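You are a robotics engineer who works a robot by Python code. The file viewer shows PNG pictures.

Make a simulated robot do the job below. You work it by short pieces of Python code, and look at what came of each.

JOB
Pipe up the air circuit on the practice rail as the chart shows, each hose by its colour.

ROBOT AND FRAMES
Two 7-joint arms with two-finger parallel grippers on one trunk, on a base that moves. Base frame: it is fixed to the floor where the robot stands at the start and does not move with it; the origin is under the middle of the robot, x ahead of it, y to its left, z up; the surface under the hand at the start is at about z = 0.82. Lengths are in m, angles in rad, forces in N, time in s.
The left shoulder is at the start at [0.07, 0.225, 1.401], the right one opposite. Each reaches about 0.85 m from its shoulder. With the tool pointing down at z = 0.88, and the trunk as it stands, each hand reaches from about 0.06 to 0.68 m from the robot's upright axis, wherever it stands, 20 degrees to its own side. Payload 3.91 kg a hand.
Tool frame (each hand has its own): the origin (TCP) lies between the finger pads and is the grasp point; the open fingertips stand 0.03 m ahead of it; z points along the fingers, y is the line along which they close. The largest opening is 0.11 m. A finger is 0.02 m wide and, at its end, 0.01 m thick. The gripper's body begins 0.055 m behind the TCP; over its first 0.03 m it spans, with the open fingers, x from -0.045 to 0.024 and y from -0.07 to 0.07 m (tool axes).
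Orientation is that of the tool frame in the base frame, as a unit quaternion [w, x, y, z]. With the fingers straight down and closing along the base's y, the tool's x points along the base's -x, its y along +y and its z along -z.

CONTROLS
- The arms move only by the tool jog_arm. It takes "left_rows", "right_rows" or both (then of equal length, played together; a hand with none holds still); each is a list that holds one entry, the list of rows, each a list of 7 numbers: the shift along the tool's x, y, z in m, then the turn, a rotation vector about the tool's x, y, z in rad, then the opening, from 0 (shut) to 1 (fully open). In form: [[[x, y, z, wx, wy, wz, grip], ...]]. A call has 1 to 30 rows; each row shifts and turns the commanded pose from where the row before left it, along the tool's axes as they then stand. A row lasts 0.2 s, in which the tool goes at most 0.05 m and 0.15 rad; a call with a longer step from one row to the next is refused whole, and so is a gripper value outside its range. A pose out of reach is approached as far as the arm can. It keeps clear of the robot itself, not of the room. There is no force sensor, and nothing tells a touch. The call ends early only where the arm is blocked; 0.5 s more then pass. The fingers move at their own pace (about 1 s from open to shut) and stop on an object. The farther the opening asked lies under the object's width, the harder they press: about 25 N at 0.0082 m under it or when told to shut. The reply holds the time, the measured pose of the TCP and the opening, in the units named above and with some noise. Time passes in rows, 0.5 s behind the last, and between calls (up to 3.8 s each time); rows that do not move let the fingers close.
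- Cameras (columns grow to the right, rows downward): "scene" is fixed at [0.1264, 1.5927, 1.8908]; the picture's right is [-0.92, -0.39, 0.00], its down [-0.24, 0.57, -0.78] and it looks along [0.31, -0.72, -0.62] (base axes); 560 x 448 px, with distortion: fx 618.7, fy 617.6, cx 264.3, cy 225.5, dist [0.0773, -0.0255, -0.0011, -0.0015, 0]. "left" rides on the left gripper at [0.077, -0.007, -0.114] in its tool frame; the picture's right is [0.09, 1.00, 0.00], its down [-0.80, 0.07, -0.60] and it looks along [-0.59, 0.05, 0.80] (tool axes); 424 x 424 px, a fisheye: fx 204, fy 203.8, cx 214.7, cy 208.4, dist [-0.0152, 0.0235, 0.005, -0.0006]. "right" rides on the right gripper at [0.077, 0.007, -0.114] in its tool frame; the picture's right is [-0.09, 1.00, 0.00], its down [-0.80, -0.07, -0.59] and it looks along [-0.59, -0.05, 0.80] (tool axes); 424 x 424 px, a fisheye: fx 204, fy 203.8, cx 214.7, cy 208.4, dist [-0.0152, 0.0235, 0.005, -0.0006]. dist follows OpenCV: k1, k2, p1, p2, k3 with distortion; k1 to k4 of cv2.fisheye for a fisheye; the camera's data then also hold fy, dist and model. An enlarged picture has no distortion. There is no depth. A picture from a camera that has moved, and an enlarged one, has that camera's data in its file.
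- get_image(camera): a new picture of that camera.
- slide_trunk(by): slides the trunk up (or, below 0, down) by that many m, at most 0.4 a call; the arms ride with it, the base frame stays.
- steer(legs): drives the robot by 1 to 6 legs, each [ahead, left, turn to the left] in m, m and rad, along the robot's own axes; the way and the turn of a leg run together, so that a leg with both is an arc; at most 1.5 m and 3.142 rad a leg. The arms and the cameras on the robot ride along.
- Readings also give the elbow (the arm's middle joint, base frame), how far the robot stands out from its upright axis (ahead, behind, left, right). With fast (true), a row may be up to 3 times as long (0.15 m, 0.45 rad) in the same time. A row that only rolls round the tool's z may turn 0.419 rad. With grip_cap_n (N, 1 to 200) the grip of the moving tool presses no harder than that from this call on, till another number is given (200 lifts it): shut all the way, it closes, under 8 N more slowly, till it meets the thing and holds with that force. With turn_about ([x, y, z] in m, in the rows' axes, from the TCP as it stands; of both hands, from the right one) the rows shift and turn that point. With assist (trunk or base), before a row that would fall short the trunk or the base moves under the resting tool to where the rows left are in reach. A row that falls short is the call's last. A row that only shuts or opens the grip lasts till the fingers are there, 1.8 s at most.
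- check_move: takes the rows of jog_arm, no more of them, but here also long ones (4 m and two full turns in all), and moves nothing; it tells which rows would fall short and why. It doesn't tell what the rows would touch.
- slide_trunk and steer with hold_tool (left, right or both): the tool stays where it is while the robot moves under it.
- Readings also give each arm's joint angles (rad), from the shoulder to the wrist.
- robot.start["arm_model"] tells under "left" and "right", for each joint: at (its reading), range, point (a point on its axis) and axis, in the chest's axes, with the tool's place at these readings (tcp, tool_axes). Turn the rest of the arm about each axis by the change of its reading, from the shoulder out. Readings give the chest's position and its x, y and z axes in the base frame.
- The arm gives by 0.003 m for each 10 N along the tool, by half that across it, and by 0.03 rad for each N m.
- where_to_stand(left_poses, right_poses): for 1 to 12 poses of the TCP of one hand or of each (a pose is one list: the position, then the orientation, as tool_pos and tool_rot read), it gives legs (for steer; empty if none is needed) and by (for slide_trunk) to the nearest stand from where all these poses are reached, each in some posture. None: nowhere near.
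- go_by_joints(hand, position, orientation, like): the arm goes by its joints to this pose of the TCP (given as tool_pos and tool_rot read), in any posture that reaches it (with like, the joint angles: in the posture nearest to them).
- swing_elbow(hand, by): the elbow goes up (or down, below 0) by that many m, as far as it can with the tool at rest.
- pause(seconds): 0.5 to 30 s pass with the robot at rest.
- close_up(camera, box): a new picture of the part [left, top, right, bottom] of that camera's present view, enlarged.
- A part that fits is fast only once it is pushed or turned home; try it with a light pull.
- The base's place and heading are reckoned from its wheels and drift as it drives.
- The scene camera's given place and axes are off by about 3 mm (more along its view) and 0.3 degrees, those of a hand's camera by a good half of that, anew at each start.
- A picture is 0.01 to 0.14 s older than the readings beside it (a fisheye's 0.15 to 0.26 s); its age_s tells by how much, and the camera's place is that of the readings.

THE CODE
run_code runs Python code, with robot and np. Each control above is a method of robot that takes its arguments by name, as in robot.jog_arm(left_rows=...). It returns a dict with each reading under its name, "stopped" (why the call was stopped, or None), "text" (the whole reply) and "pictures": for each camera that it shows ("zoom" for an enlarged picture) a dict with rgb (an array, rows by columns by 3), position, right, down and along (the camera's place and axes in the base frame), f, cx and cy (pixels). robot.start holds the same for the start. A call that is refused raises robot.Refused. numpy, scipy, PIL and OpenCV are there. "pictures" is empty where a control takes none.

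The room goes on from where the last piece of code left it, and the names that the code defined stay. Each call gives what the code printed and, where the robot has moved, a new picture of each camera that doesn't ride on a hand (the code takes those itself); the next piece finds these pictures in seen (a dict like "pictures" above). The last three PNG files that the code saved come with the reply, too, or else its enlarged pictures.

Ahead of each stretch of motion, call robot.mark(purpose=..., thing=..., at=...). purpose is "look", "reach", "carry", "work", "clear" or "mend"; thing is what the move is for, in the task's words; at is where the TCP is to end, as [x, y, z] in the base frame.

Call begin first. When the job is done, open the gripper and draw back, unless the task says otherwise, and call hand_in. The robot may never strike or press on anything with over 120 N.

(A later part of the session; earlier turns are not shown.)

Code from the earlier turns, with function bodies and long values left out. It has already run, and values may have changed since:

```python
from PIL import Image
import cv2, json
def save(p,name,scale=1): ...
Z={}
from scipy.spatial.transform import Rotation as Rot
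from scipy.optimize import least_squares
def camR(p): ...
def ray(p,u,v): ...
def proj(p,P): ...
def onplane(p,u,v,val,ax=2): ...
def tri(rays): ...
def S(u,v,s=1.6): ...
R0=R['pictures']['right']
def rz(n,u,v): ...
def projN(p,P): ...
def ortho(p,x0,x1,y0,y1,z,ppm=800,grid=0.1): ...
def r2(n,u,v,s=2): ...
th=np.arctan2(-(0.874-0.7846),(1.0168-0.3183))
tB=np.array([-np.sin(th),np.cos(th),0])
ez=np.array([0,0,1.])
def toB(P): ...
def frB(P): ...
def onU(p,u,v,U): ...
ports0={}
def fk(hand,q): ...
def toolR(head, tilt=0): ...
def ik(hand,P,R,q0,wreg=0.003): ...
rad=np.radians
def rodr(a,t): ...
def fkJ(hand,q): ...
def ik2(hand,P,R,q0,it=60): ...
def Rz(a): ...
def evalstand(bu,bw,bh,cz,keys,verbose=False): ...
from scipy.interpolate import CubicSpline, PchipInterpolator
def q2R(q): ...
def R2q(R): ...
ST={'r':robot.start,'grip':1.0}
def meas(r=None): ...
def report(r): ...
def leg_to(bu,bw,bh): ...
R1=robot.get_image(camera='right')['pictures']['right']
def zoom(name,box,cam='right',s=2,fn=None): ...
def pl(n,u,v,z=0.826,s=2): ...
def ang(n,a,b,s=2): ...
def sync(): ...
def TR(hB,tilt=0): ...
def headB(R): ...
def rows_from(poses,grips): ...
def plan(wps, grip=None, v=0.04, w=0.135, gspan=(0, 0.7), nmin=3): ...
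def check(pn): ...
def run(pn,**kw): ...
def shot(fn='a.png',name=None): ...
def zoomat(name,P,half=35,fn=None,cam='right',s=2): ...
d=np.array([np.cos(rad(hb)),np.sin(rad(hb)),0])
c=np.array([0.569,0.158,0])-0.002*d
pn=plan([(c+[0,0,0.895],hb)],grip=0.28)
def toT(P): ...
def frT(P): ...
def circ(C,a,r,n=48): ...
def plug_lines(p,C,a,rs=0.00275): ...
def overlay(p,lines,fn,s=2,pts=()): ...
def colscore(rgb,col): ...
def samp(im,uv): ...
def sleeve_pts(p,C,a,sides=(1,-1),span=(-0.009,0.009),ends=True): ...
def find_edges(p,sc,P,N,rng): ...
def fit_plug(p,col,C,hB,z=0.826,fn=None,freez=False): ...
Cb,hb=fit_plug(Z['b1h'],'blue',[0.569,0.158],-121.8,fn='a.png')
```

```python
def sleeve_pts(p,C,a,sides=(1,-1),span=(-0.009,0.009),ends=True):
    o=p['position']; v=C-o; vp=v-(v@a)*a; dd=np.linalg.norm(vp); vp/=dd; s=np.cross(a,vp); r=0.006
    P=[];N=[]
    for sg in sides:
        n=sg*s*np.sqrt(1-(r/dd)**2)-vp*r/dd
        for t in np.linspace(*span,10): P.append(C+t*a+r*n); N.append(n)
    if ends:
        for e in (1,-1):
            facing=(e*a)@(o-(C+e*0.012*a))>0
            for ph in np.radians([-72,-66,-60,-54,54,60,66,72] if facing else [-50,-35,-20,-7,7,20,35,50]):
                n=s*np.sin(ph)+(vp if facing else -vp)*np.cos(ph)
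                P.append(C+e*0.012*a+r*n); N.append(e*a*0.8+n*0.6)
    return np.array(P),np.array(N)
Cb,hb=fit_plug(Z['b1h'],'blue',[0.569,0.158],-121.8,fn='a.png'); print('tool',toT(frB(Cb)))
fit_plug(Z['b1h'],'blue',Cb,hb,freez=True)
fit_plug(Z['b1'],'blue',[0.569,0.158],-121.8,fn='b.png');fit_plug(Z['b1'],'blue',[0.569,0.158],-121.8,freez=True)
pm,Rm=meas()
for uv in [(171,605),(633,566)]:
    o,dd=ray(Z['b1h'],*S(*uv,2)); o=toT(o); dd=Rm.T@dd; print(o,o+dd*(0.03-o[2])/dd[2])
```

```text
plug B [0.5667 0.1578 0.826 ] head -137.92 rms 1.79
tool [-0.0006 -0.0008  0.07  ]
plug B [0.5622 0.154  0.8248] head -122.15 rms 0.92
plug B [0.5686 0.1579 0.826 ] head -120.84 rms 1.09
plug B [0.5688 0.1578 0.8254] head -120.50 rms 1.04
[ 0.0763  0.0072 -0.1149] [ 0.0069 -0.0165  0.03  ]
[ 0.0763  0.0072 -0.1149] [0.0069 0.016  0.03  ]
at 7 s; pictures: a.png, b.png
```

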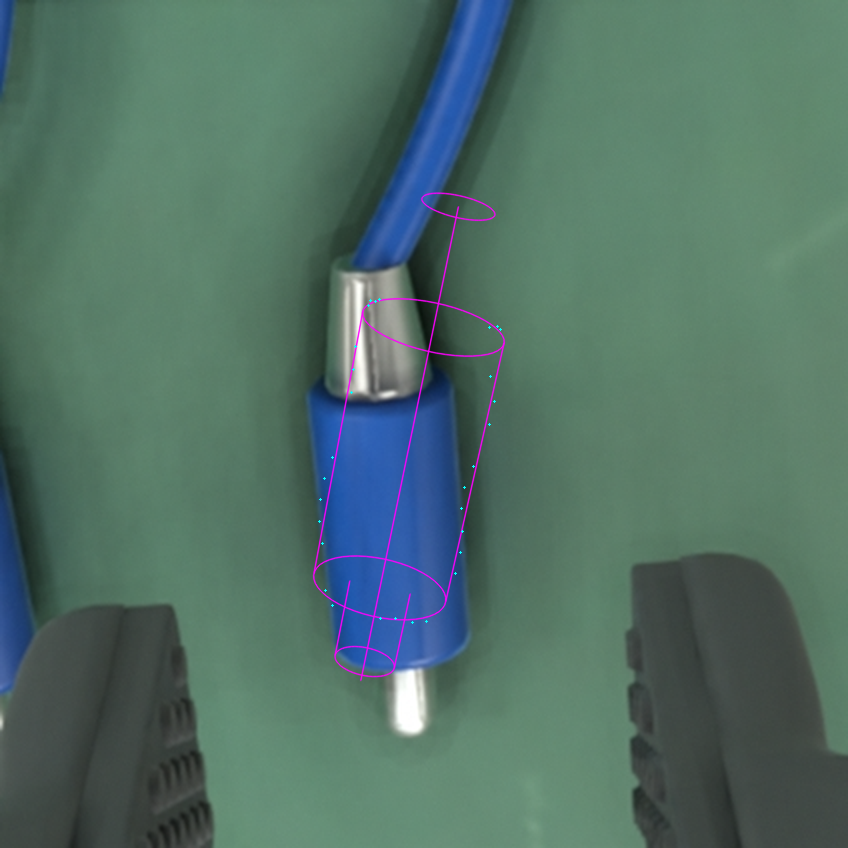

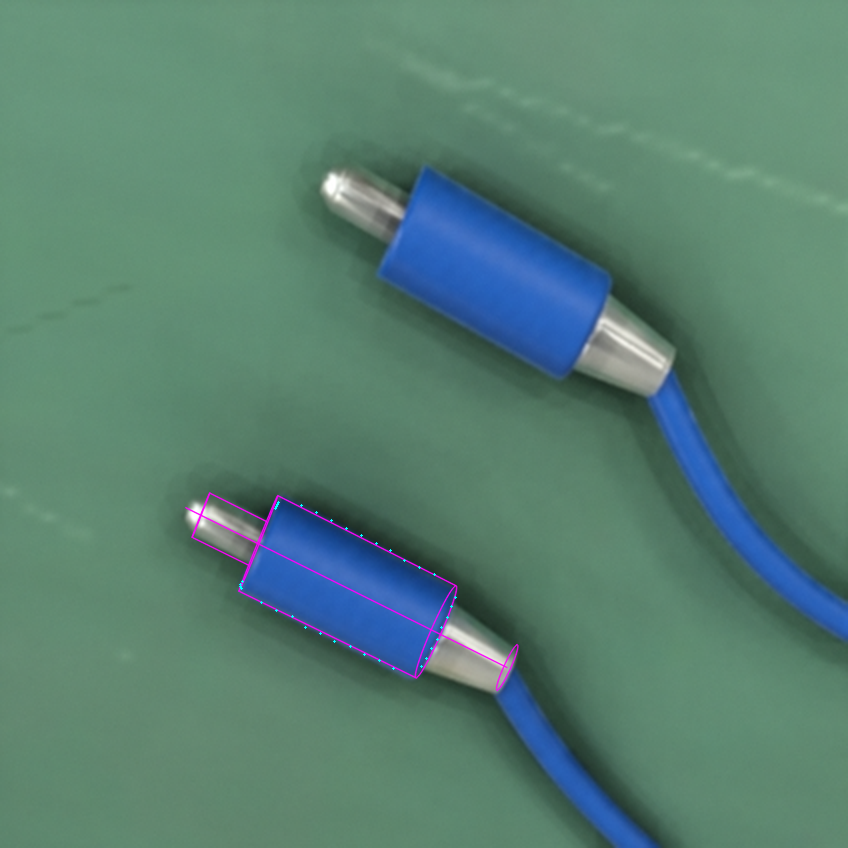

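```python
for i in range(3):
    p=robot.get_image(camera='right')['pictures']['right']; print(p['position'],p['along'],p['age_s'])
print(Z['b1h']['position'])
def camT(p,tp,tq):
    R=q2R(tq); return R.T@(p['position']-np.array(tp)), R.T@camR(p)
for p,tp,tq in [(R0,[0.4413,-0.0417,0.9636],[-0.001,0,1,-0.002]),(R1,[0.5918,0.1013,0.9642],[-0.001,0.06,0.998,-0.002]),(Z['b1h'],ST['r']['right_tool_pos'],ST['r']['right_tool_rot'])]:
    a,b=camT(p,tp,tq); print(a,Rot.from_matrix(b).as_rotvec())
print(ST['r']['right_tool_pos'],ST['r']['right_tool_rot'])
zoom('b2h',[140,130,210,200],fn='a.png'); zoom('y1h',[275,78,345,148],fn='b.png'); zoom('r1h',[65,175,135,245],fn='c.png')
```

```text
[0.6366 0.1384 1.0112] [-0.4128 -0.4251 -0.8055] 0.224
[0.6366 0.1384 1.0112] [-0.4128 -0.4251 -0.8055] 0.224
[0.6366 0.1384 1.0112] [-0.4128 -0.4251 -0.8055] 0.224
[0.6366 0.1384 1.0112]
[ 0.0756  0.0067 -0.1163] [-0.4845 -0.5251  1.598 ]
[ 0.076   0.0053 -0.1143] [-0.4811 -0.5254  1.5968]
[ 0.0763  0.0072 -0.1149] [-0.4836 -0.5274  1.6003]
[0.5832, 0.0841, 0.896] [-0.003, 0.901, 0.433, 0.001]
at 7 s; pictures: a.png, b.png, c.png
```

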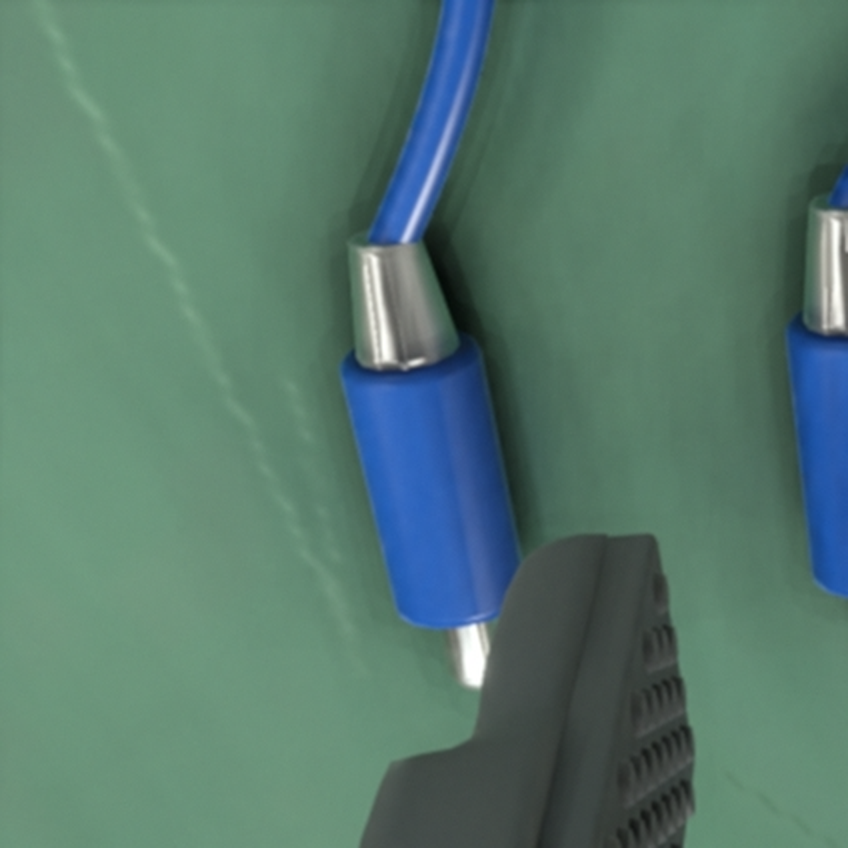

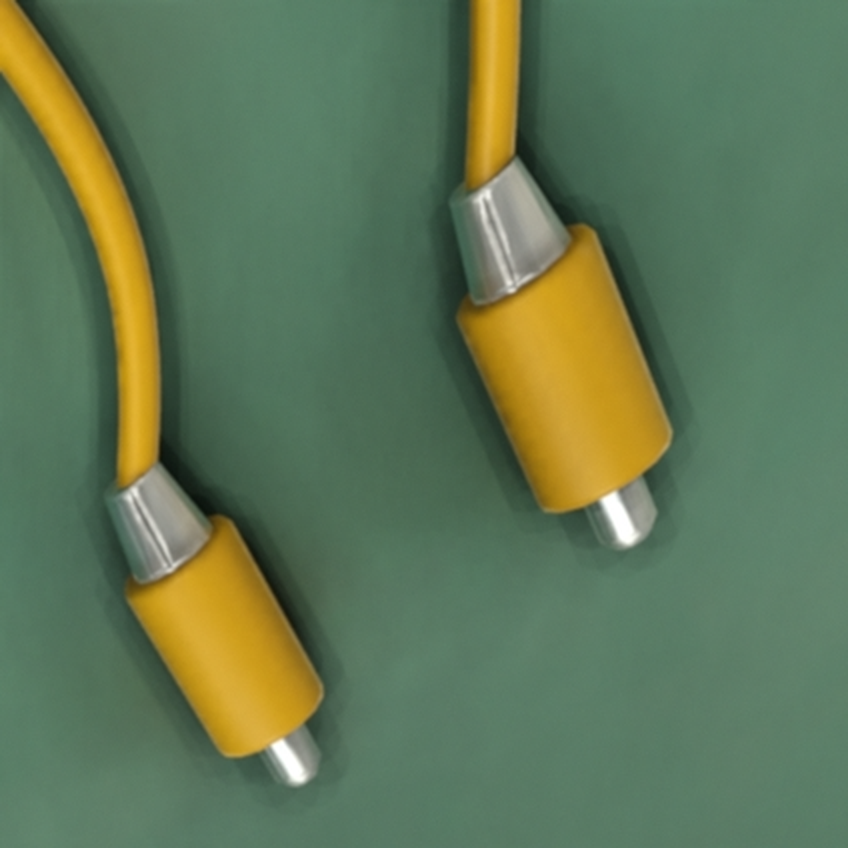

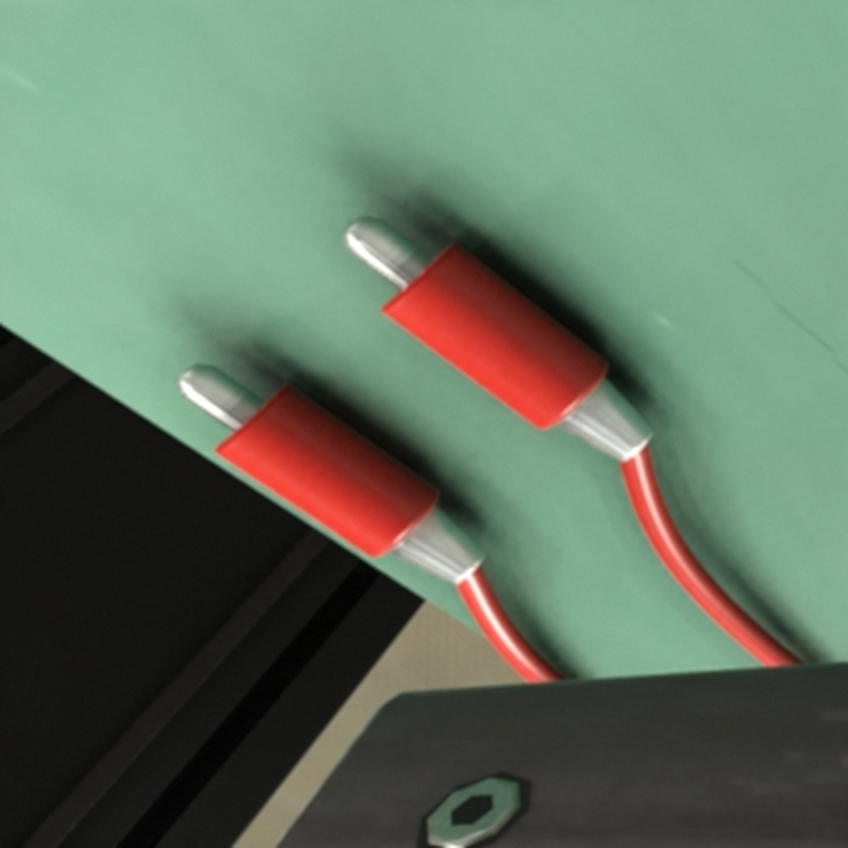

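```python
def init2(n,tip,tail,z=0.826):
    a=toB(pl(n,*tip,z)); b=toB(pl(n,*tail,z)); d=(a-b)/np.linalg.norm(a-b)
    return (a+b)/2+0.0002*d, np.degrees(np.arctan2(d[1],d[0]))
obs=[('b1','b1','blue',(188,510),(507,675)),('b2','b1','blue',(323,183),(664,376)),('ya','y1','yellow',(193,356),(532,303)),('yb','y1','yellow',(269,589),(584,543)),('ri','r1','red',(549,406),(279,431)),
 ('b1','b1h','blue',(409,730),(370,262)),('b2','b2h','blue',(475,683),(385,240)),('ya','y1h','yellow',(299,778),(135,476)),('yb','y1h','yellow',(628,540),(485,178)),('ri','r1h','red',(349,226),(634,448))]
OB=[]
for k,n,col,tip,tail in obs:
    C,h=init2(n,tip,tail); C,h=fit_plug(Z[n],col,C,h,fn=None)
    a=frB([np.cos(rad(h)),np.sin(rad(h)),0]); E,nn,g=find_edges(Z[n],colscore(Z[n]['rgb'],col),*sleeve_pts(Z[n],frB(C),a),3)
    OB.append((k,n,C,h,E,nn,g>0.5*np.median(g)))
CAL=np.zeros(6)
def cal(p,x=None):
    x=CAL if x is None else x
    q=dict(p); M=camR(p); M2=M@Rot.from_rotvec(x[3:]).as_matrix()
    q['position']=p['position']+M@x[:3]; q['right'],q['down'],q['along']=M2.T; return q
ks=['b1','b2','ya','yb','ri']
def res(x):
    out=[x[:3]/0.002,x[3:6]/0.003]
    for k,n,C,h,E,nn,w in OB:
        i=ks.index(k); u,ww,hh=x[7+3*i:10+3*i]; p=cal(Z[n],x[:6])
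        P,_=sleeve_pts(Z[n],frB([u,ww,x[6]]),frB([np.cos(hh),np.sin(hh),0]))
        out.append((((projN(p,P)-E)*nn).sum(1))[w]/2.0)
    return np.concatenate(out)
x0=np.r_[np.zeros(6),0.826,np.concatenate([[o[2][0],o[2][1],rad(o[3])] for o in OB[:5]])]
s=least_squares(res,x0,loss='soft_l1',x_scale=1e-3); print(s.x[:7],np.sqrt(np.mean(s.fun**2))*2); print(s.x[7:].reshape(-1,3))
print('sd',np.sqrt(np.diag(np.linalg.inv(s.jac.T@s.jac)))[:7])
Mc=Rot.from_rotvec([-0.483,-0.526,1.598]).as_matrix(); print('offset in tool',Mc@s.x[:3],Mc@s.x[3:6])
```

```text
plug B [0.5686 0.1579 0.826 ] head -121.00 rms 1.02
plug B [0.5356 0.1786 0.826 ] head -121.20 rms 0.98
plug B [0.6602 0.1432 0.826 ] head -86.44 rms 1.31
plug B [0.6987 0.1471 0.826 ] head -85.91 rms 1.19
plug B [0.4343 0.2034 0.826 ] head 89.64 rms 1.02
plug B [0.5625 0.1544 0.826 ] head -122.17 rms 1.02
plug B [0.5292 0.1754 0.826 ] head -122.41 rms 0.84
plug B [0.6549 0.1398 0.826 ] head -84.41 rms 1.54
plug B [0.6935 0.1436 0.826 ] head -84.01 rms 1.32
plug B [0.4273 0.2005 0.826 ] head 89.63 rms 0.93
[-0.0011 -0.0043 -0.0019 -0.0051  0.0035  0.0024  0.8268] 1.4194360156798924
[[ 0.5649  0.1581 -2.1252]
 [ 0.532   0.1789 -2.1255]
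 [ 0.6564  0.1436 -1.4873]
 [ 0.6949  0.1474 -1.4673]
 [ 0.4314  0.2038  1.5664]]
sd [0.0006 0.0023 0.0031 0.0021 0.0034 0.0039 0.0038]
offset in tool [ 0.0047 -0.0007  0.0011] [-0.0038 -0.0054 -0.0002]
at 7 s; pictures: none, as the robot has not moved
```

```python
CAL=s.x[:6].copy()
CT=np.array([0.076,0.0064,-0.1152]); CR=Rot.from_rotvec([[-0.4845,-0.5251,1.598],[-0.4811,-0.5254,1.5968],[-0.4836,-0.5274,1.6003]]).mean().as_matrix()
def tool_from_cam(p):
    R=camR(p)@CR.T; return p['position']-R@CT,R
pt,Rt=tool_from_cam(Z['b1h']); print(toB(pt),headB(Rt),toB(Rt[:,2]))
zs=zoomat('s',pt+[0,0,-0.05],28,'c.png',cam='scene',s=2)
def finger_lines(pt,Rt,gap):
    L=[]
    for sg in (1,-1):
        y=sg*gap/2; L.append(np.array([pt+Rt@np.array(v) for v in [(-.01,y,-.03),(-.01,y,.03),(.01,y,.03),(.01,y,-.03)]]))
    return L
a=frB([np.cos(-2.1252),np.sin(-2.1252),0])
overlay(zs,finger_lines(pt,Rt,0.0325)+plug_lines(zs,frB([0.5649,0.1581,0.8268]),a)+plug_lines(zs,frB([0.532,0.1789,0.8268]),a),'a.png')
overlay(cal(Z['b1h']),finger_lines(pt,Rt,0.0325)+plug_lines(cal(Z['b1h']),frB([0.5649,0.1581,0.8268]),a),'b.png')
```

```text
[0.5685 0.1572 0.8958] -121.49574708603026 [-0.0021  0.0052 -1.    ]
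at 7 s; pictures: c.png, a.png, b.png
```

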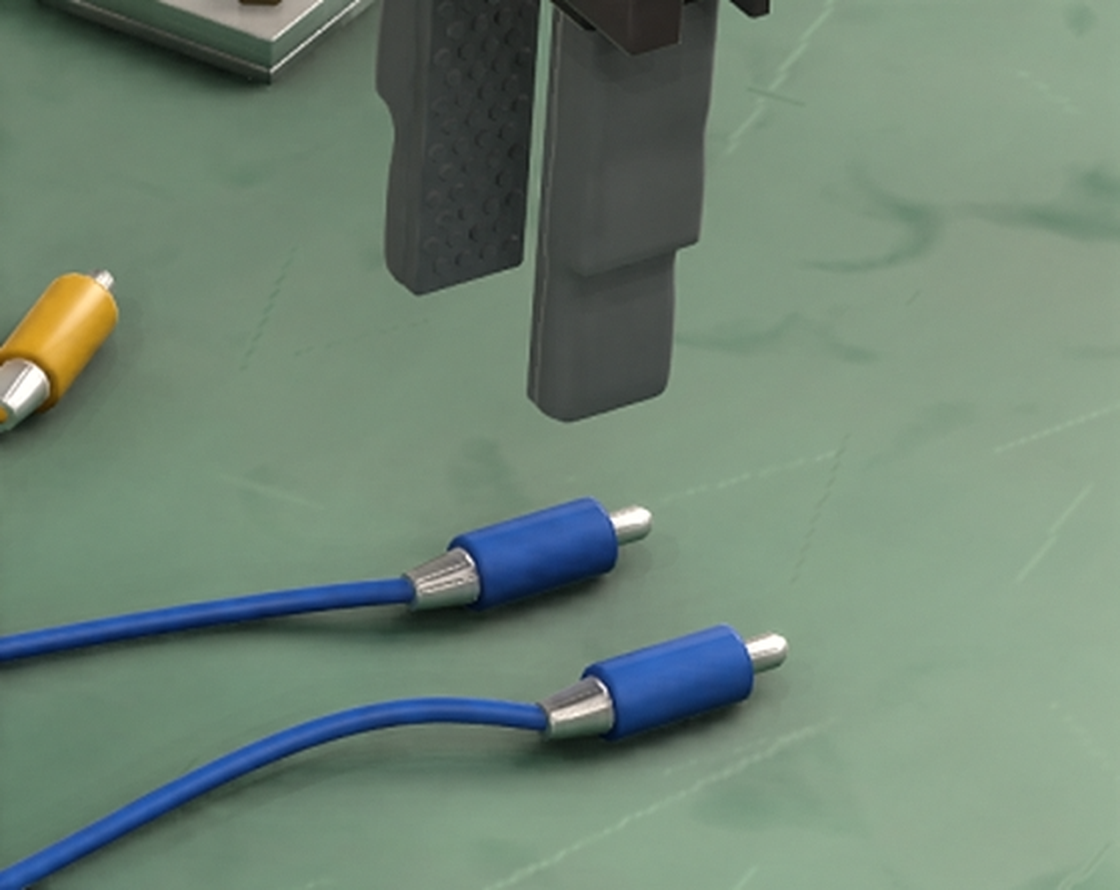

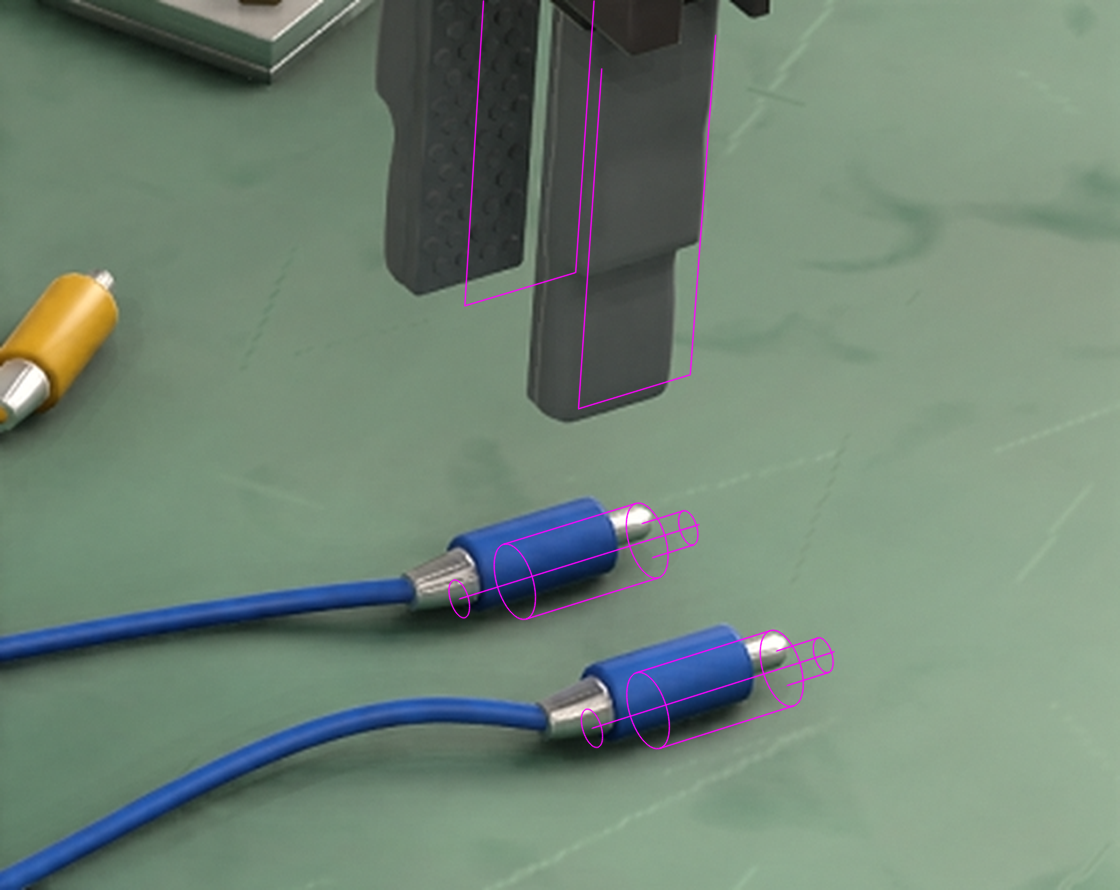

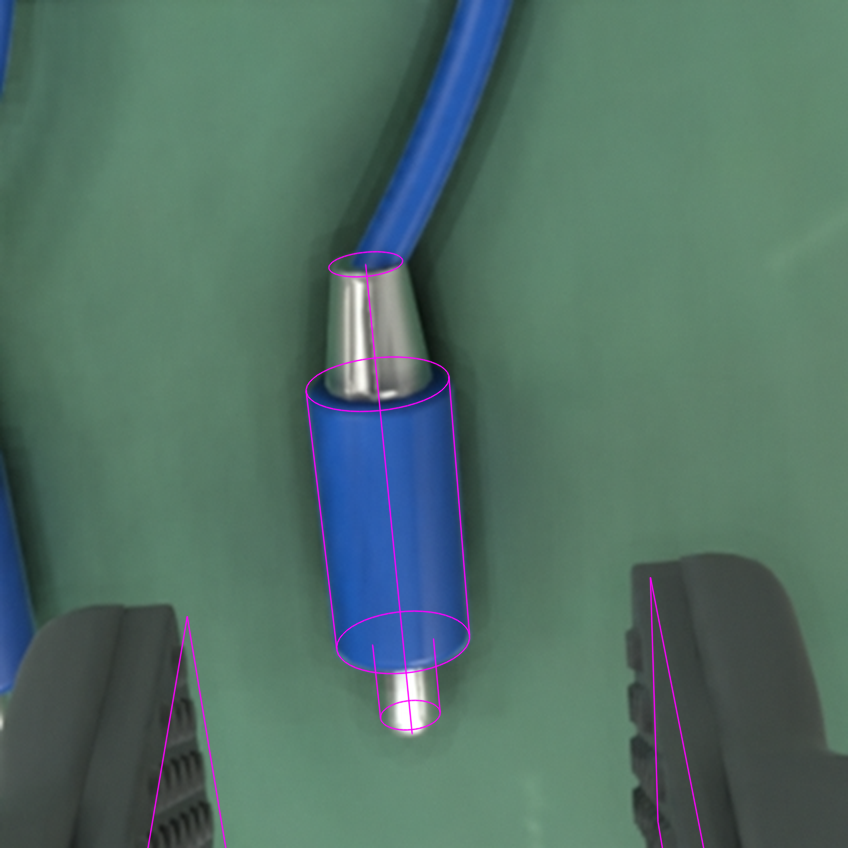

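```python
def res2(x):
    p=cal(Z['b1h'],x[:6]); out=[res(x),[(x[6]-0.826)/0.0007]]
    for uv,y in [((171,605),-0.01625),((633,566),0.01625)]:
        out.append((proj(p,pt+Rt@np.array([0.0098,y,0.03]))-np.array(S(*uv,2)))/1.0)
    return np.concatenate(out)
s=least_squares(res2,s.x,loss='soft_l1',x_scale=1e-3); print(s.x[:7],s.fun[-5:]); print(s.x[7:].reshape(-1,3)); CAL=s.x[:6].copy()
Cb,hb=fit_plug(cal(Z['b1h']),'blue',[0.565,0.158],-121.8)
def csync():
    p=robot.get_image(camera='right')['pictures']['right']; pt,Rt=tool_from_cam(p); ST['p'],ST['R']=pt,Rt
    print('cam tool B',toB(pt),'head %.2f'%headB(Rt),'z',toB(Rt[:,2])); return pt,Rt
def dirB(h): return np.array([np.cos(rad(h)),np.sin(rad(h)),0])
def addgrip(pn,g,n=1):
    last=pn['poses'][-1]
    for i in range(n): pn['poses'].append(last); pn['grips'].append(g); pn['rows'].append([0,0,0,0,0,0,g])
    return pn
csync()
g=Cb-0.002*dirB(hb); g[2]=0.8512
robot.mark(purpose='reach',thing='blue hose, first plug',at=[float(v) for v in frB(g)])
pn=plan([(g,hb)],v=0.015); addgrip(pn,ST['grip']); addgrip(pn,0.0)
r=run(pn); pt,Rt=csync()
zoomat('b1g',pt+Rt@[0,0,0.025],40,'a.png'); zoomat('s',pt+[0,0,-0.02],28,'b.png',cam='scene',s=1.6)
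```

```text
[-0.0001 -0.0029 -0.0026 -0.0024 -0.0004  0.0006  0.8284] [3.4052 6.4546 0.1114 5.7613 0.4078]
[[ 0.5649  0.158  -2.1257]
 [ 0.532   0.1787 -2.1261]
 [ 0.6562  0.1434 -1.487 ]
 [ 0.6945  0.1472 -1.4687]
 [ 0.4315  0.2037  1.5676]]
plug B [0.5642 0.157  0.826 ] head -122.34 rms 0.89
cam tool B [0.5685 0.1572 0.8958] head -121.50 z [-0.0021  0.0052 -1.    ]
t 9.5 stopped None tcpB [0.5635 0.1578 0.8516] head -122.40 zaxisB [ 0.0032 -0.0051 -1.    ] gap 0.0107 q [0.073, -0.148, -0.459, 1.321, 0.717, -1.41, 1.902] base [0.1566, 0.1893, -0.121] chest [0.1605, 0.1959, 1.4006]
err tool [-0.0017 -0.001  -0.0004] rot [-0.0054 -0.0026  0.001 ]
cam tool B [0.5654 0.1593 0.8526] head -122.31 z [ 0.0019 -0.0029 -1.    ]
at 10 s; pictures: scene, a.png, b.png
```

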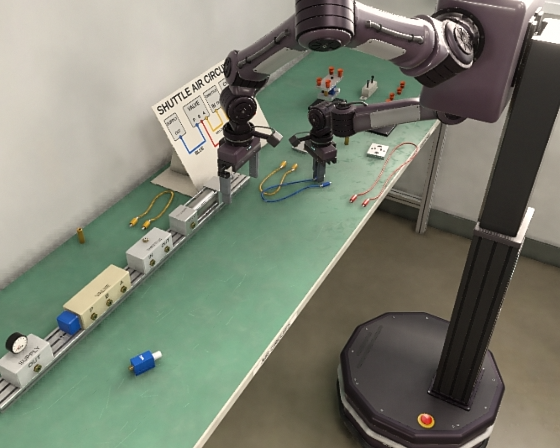

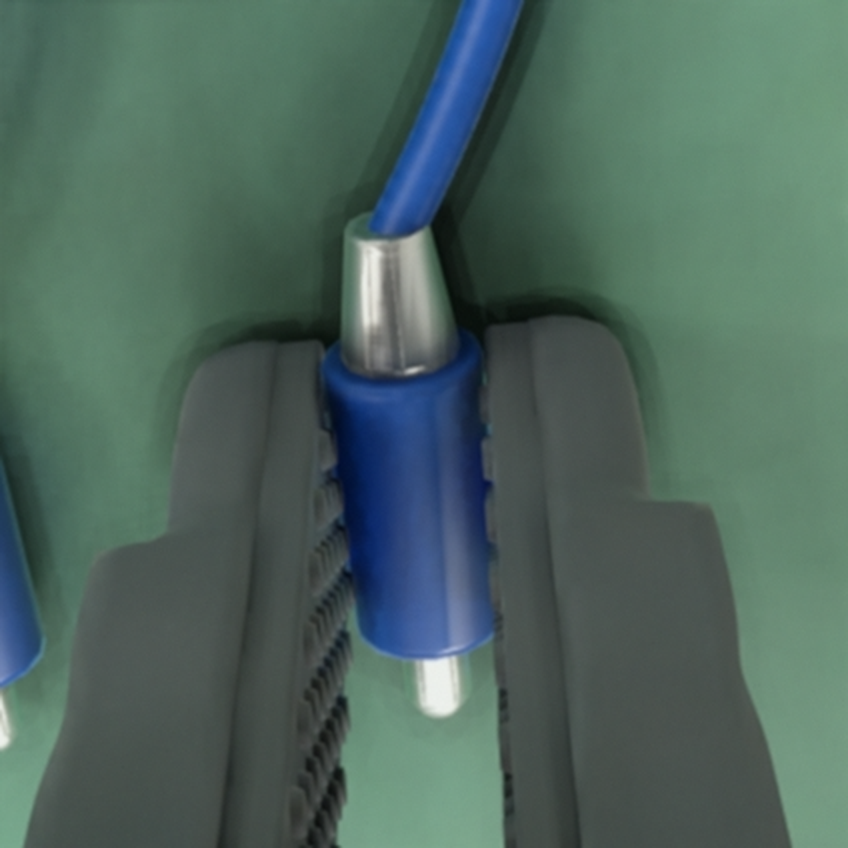

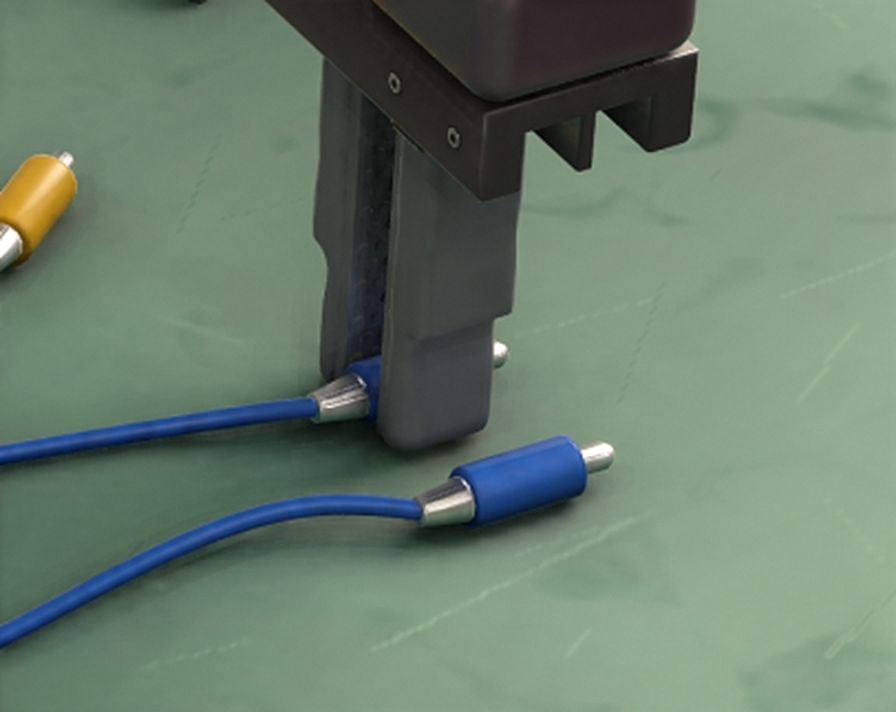

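```python
GR={'b1':(pt.copy(),Rt.copy(),meas())}
robot.mark(purpose='carry',thing='blue hose, first plug, to SUPPLY OUT',at=[float(v) for v in frB([0.725,1.12,0.884])])
b=toB(ST['p'])
pn=plan([(b+[0,0,0.035],-122),([0.585,0.21,0.975],-30)],v=0.035); check(pn)
r=run(pn); pt,Rt=csync(); shot('a.png')
zoomat('b1l',pt+Rt@[0,0,0.025],40,'b.png')
```

```text
15 rows; max step 0.0295 0.131
every row is in reach
t 13.1 stopped None tcpB [0.5836 0.2094 0.9722] head -30.41 zaxisB [ 0.0004  0.002  -1.    ] gap 0.0108 q [0.19, -0.082, -0.56, 1.569, 0.169, -1.772, 0.935] base [0.1566, 0.1893, -0.121] chest [0.1606, 0.196, 1.4006]
err tool [ 0.0009 -0.0012  0.0028] rot [-0.0019  0.0006  0.0072]
cam tool B [0.5836 0.2094 0.9729] head -30.31 z [-0.0027  0.0021 -1.    ]
at 13 s; pictures: scene, a.png, b.png
```

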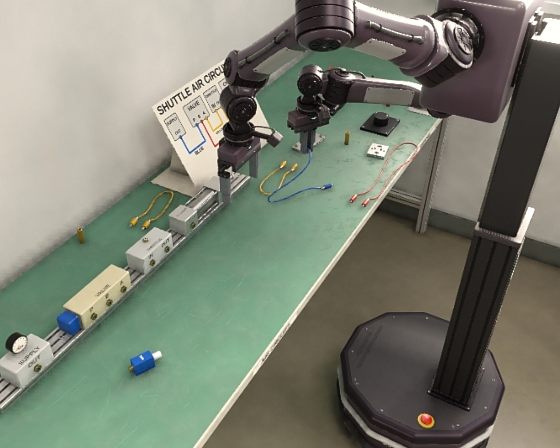

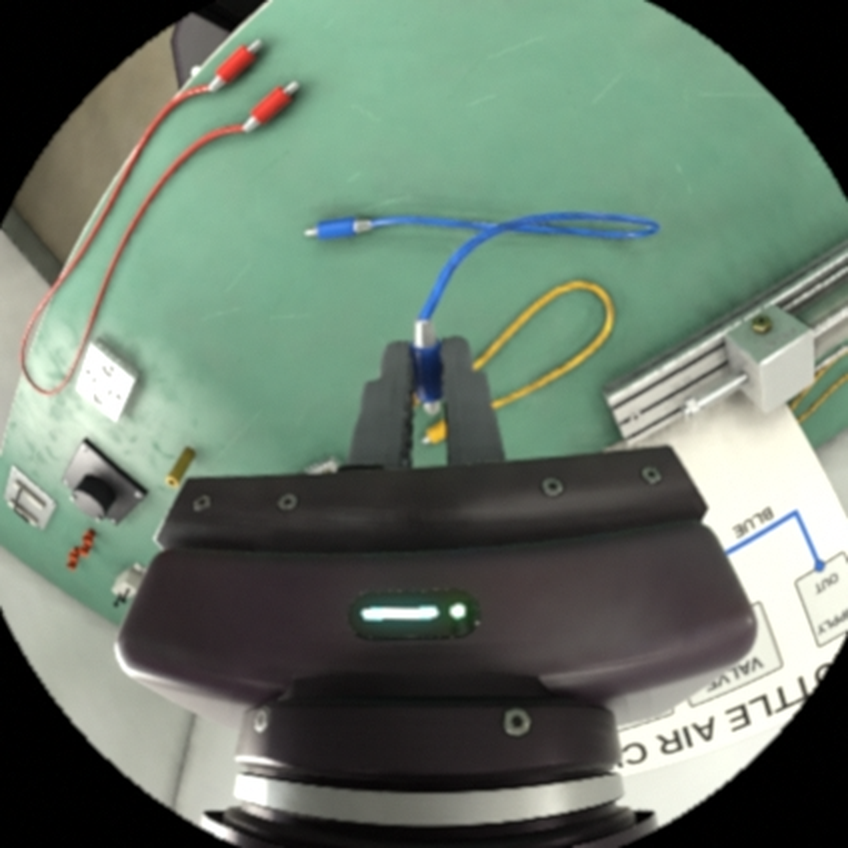

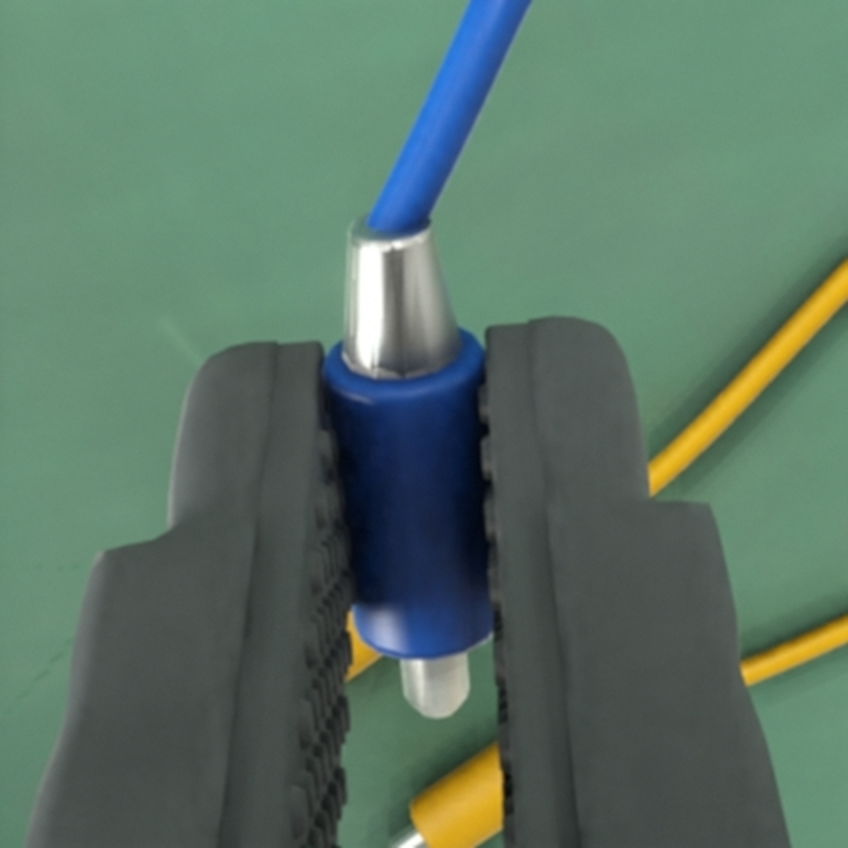

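```python
L1=robot.get_image(camera='left')['pictures']['left']; save(L1,'a.png',2)
print(leg_to(0.26,0.81,30))
```

```text
[0.285107655874788, 0.5537856391708044, 0.5173023022345585]
at 13 s; pictures: a.png
```

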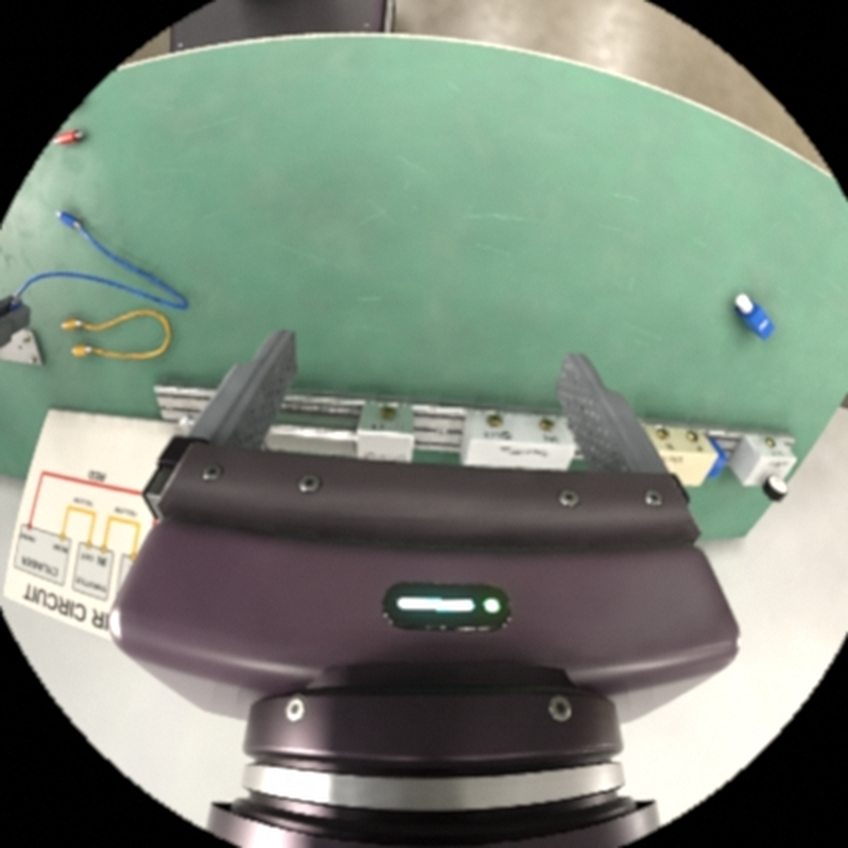

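```python
for k in ['REAR','OUT','IN','B']:
    zoomat('L1'+k,frB(ports0[k]),30,None,cam='left')
zoomat('R2FRONT',frB(ports0['FRONT']),30,None)
lg=leg_to(0.28,0.81,30); print(lg)
r=robot.steer(legs=[lg]); report(r); print(r['text'])
pt,Rt=csync(); shot('a.png')
```

```text
[0.304626691983808, 0.5484896108878904, 0.5173023022345585]
t 17.0 stopped None tcpB [0.6857 1.0437 0.9732] head -0.85 zaxisB [-0.0021  0.0019 -1.    ] gap 0.0108 q [0.19, -0.082, -0.559, 1.571, 0.171, -1.773, 0.935] base [0.3899, 0.7796, 0.398] chest [0.3941, 0.7834, 1.4019]
time_s: 17.0
left_tool_pos: [0.6428, 1.3022, 1.0886]
left_tool_rot: [0.0, -0.196, 0.981, 0.0]
left_finger_gap: 0.11
left_joint angles: [-0.737, 2.222, 0.236, 1.878, -0.859, 0.274, 2.302]
left_elbow: [0.4076, 1.2864, 1.5259]
right_tool_pos: [0.8127, 0.9482, 0.9732]
right_tool_rot: [-0.001, 0.071, 0.997, 0.001]
right_finger_gap: 0.0108
right_joint angles: [0.19, -0.082, -0.559, 1.571, 0.171, -1.773, 0.935]
right_elbow: [0.5969, 0.6638, 1.1115]
trunk travel left (down, up): [-0.896, 0.044]
robot x, y, heading: [0.3899, 0.7796, 0.398]
stands out: [0.502, 0.265, 0.541, 0.284]
chest position: [0.3941, 0.7834, 1.4019]
chest axes: [[0.9222, 0.3867, -0.0029], [-0.3867, 0.9222, -0.0006], [0.0024, 0.0017, 1.0]]
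cam tool B [0.684  1.043  0.9744] head -0.76 z [-0.0007  0.0014 -1.    ]
at 17 s; pictures: scene, a.png
```

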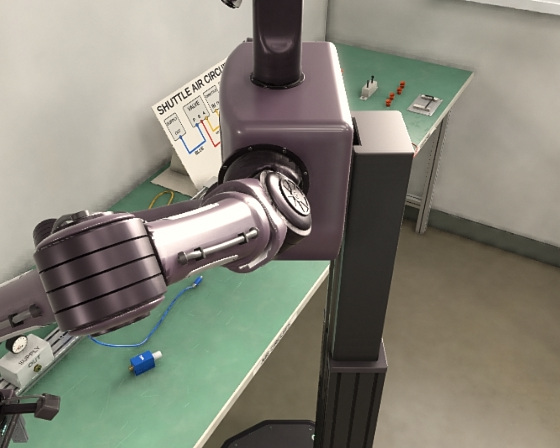

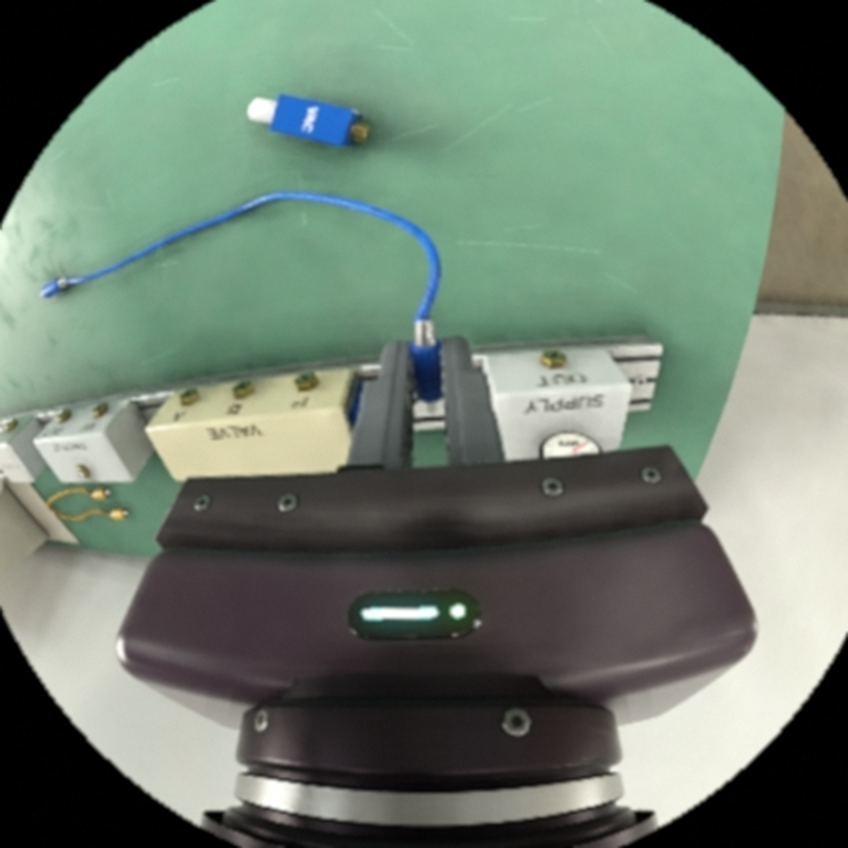

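```python
zoom('v3SUP',[242,145,312,215],fn='a.png'); zoom('v3PBA',[85,160,165,240],fn='b.png'); zoom('v3IN',[5,170,75,240],fn='c.png')
Z['v3']=shot(None)
```

```text
at 17 s; pictures: a.png, b.png, c.png
```

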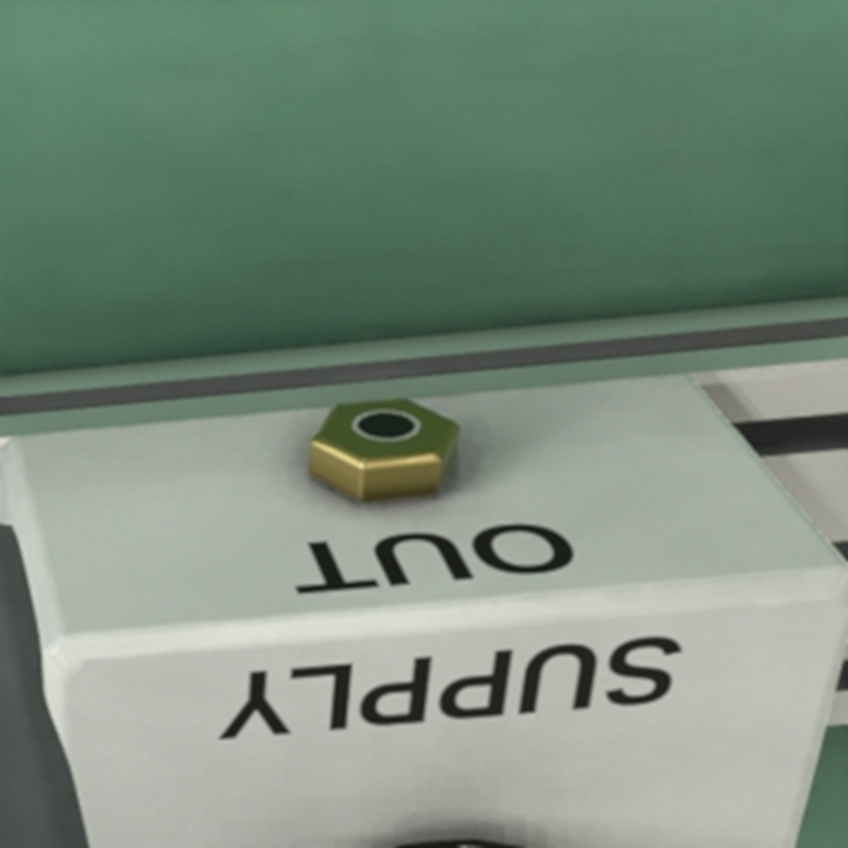

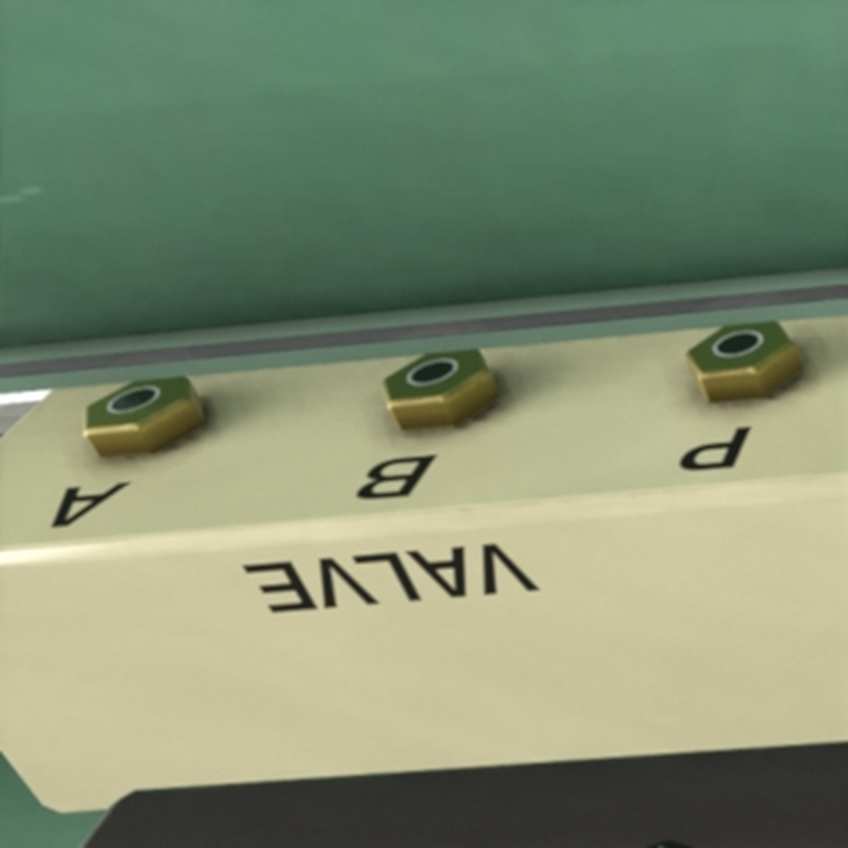

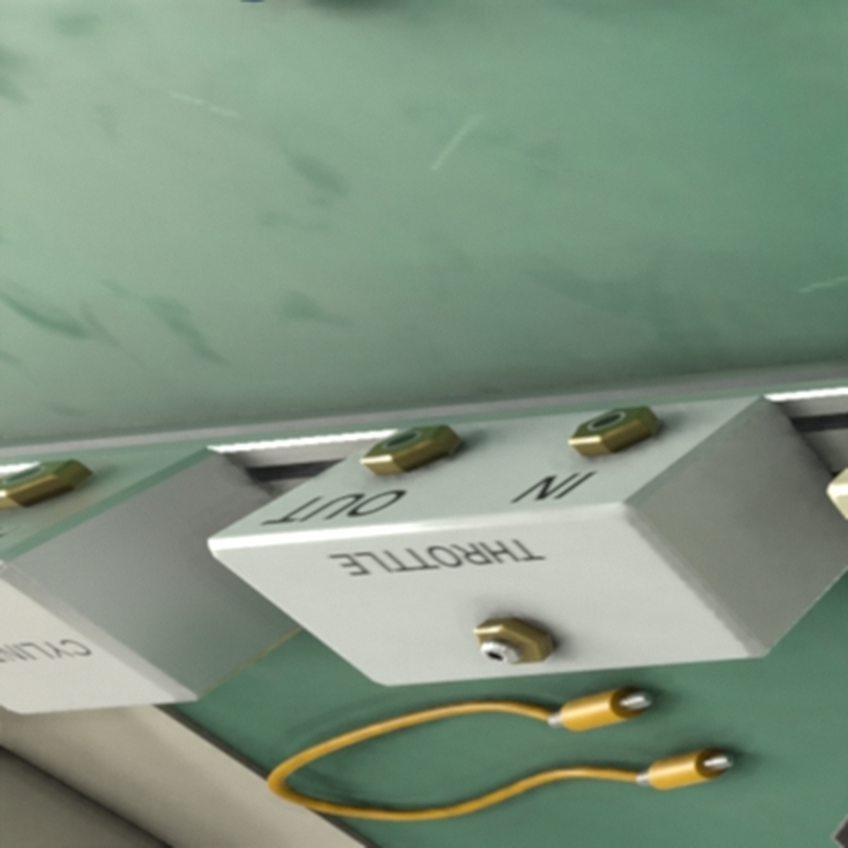

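```python
def fit_ring(p,uv,z=0.858,r0=0.0033,fn=None,show=True):
    # bright ring on the port face; returns the ray to its centre and its radius if it is at height z
    lum=cv2.GaussianBlur(p['rgb'].astype(np.float32)[...,[0,2]].mean(2),(0,0),0.5)
    C=onplane(p,*uv,z); x=np.array([*toB(C)[:2],r0]); t=np.linspace(0,2*np.pi,40,endpoint=False)
    D=np.outer(np.cos(t),tB)+np.outer(np.sin(t),ez)
    pts=lambda x: frB([x[0],x[1],z])+x[2]*D
    for rng in (5,3,2,2):
        uvs=projN(p,pts(x)); tg=np.roll(uvs,-1,0)-np.roll(uvs,1,0); n=np.c_[tg[:,1],-tg[:,0]]; n/=np.linalg.norm(n,axis=1)[:,None]
        ts=np.arange(-rng,rng+.01,0.2); pr=samp(lum,uvs[:,None]+ts[None,:,None]*n[:,None])
        pr=np.maximum(pr-np.percentile(pr,60,axis=1)[:,None],0)**2+1e-6
        E=uvs+((pr*ts).sum(1)/pr.sum(1))[:,None]*n
        s=least_squares(lambda x:((projN(p,pts(x))-E)*n).sum(1),x,loss='soft_l1',f_scale=0.3,x_scale=1e-3); x=s.x
    C=frB([x[0],x[1],z])
    if fn: overlay(p,[pts(x)],fn,pts=E)
    if show: print('ring B',toB(C),'r %.5f'%x[2],'rms %.2f'%np.sqrt(np.mean(s.fun**2)))
    return proj(p,C),x[2]
PO={}
for k,n,uv in [('SUP','v3SUP',(386,425)),('P','v3PBA',(738,343)),('B','v3PBA',(432,372)),('A','v3PBA',(134,401)),('IN','v3IN',(606,418)),('OUT','v3IN',(402,437))]:
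    uv,rr=fit_ring(cal(Z[n]),S(*uv,2),fn='a.png' if k=='SUP' else ('b.png' if k=='A' else None)); PO[(n,k)]=(uv,rr)
for k,(n,u,v) in dict(SUP=('sup',398,424),P=('valve',448,488),B=('valve',566,379),A=('valve',678,274),IN=('thr',397,538),OUT=('thr',511,432),REAR=('cyl',335,551),FRONT=('cyl',608,297)).items():
    uv,rr=fit_ring(Z[n],S(u,v),fn='c.png' if k=='B' else None); PO[(n,k)]=(uv,rr); ports0[k]=toB(onplane(Z[n],*uv,0.858))
```

```text
ring B [0.734  1.1205 0.858 ] r 0.00367 rms 0.09
ring B [0.734  0.9524 0.858 ] r 0.00366 rms 0.10
ring B [0.7341 0.9014 0.858 ] r 0.00365 rms 0.14
ring B [0.734  0.8505 0.858 ] r 0.00364 rms 0.17
ring B [0.7289 0.7429 0.858 ] r 0.00445 rms 1.32
ring B [0.7312 0.6811 0.858 ] r 0.00136 rms 0.70
ring B [0.738 1.12  0.858] r 0.00361 rms 0.08
ring B [0.7385 0.9546 0.858 ] r 0.00363 rms 0.08
ring B [0.7386 0.9045 0.858 ] r 0.00363 rms 0.12
ring B [0.7387 0.8545 0.858 ] r 0.00363 rms 0.10
ring B [0.7372 0.7468 0.858 ] r 0.00593 rms 1.15
ring B [0.7376 0.6867 0.858 ] r 0.00623 rms 1.15
ring B [0.7378 0.574  0.858 ] r 0.00523 rms 1.38
ring B [0.7376 0.4144 0.858 ] r 0.00667 rms 0.97
at 17 s; pictures: a.png, b.png, c.png
```

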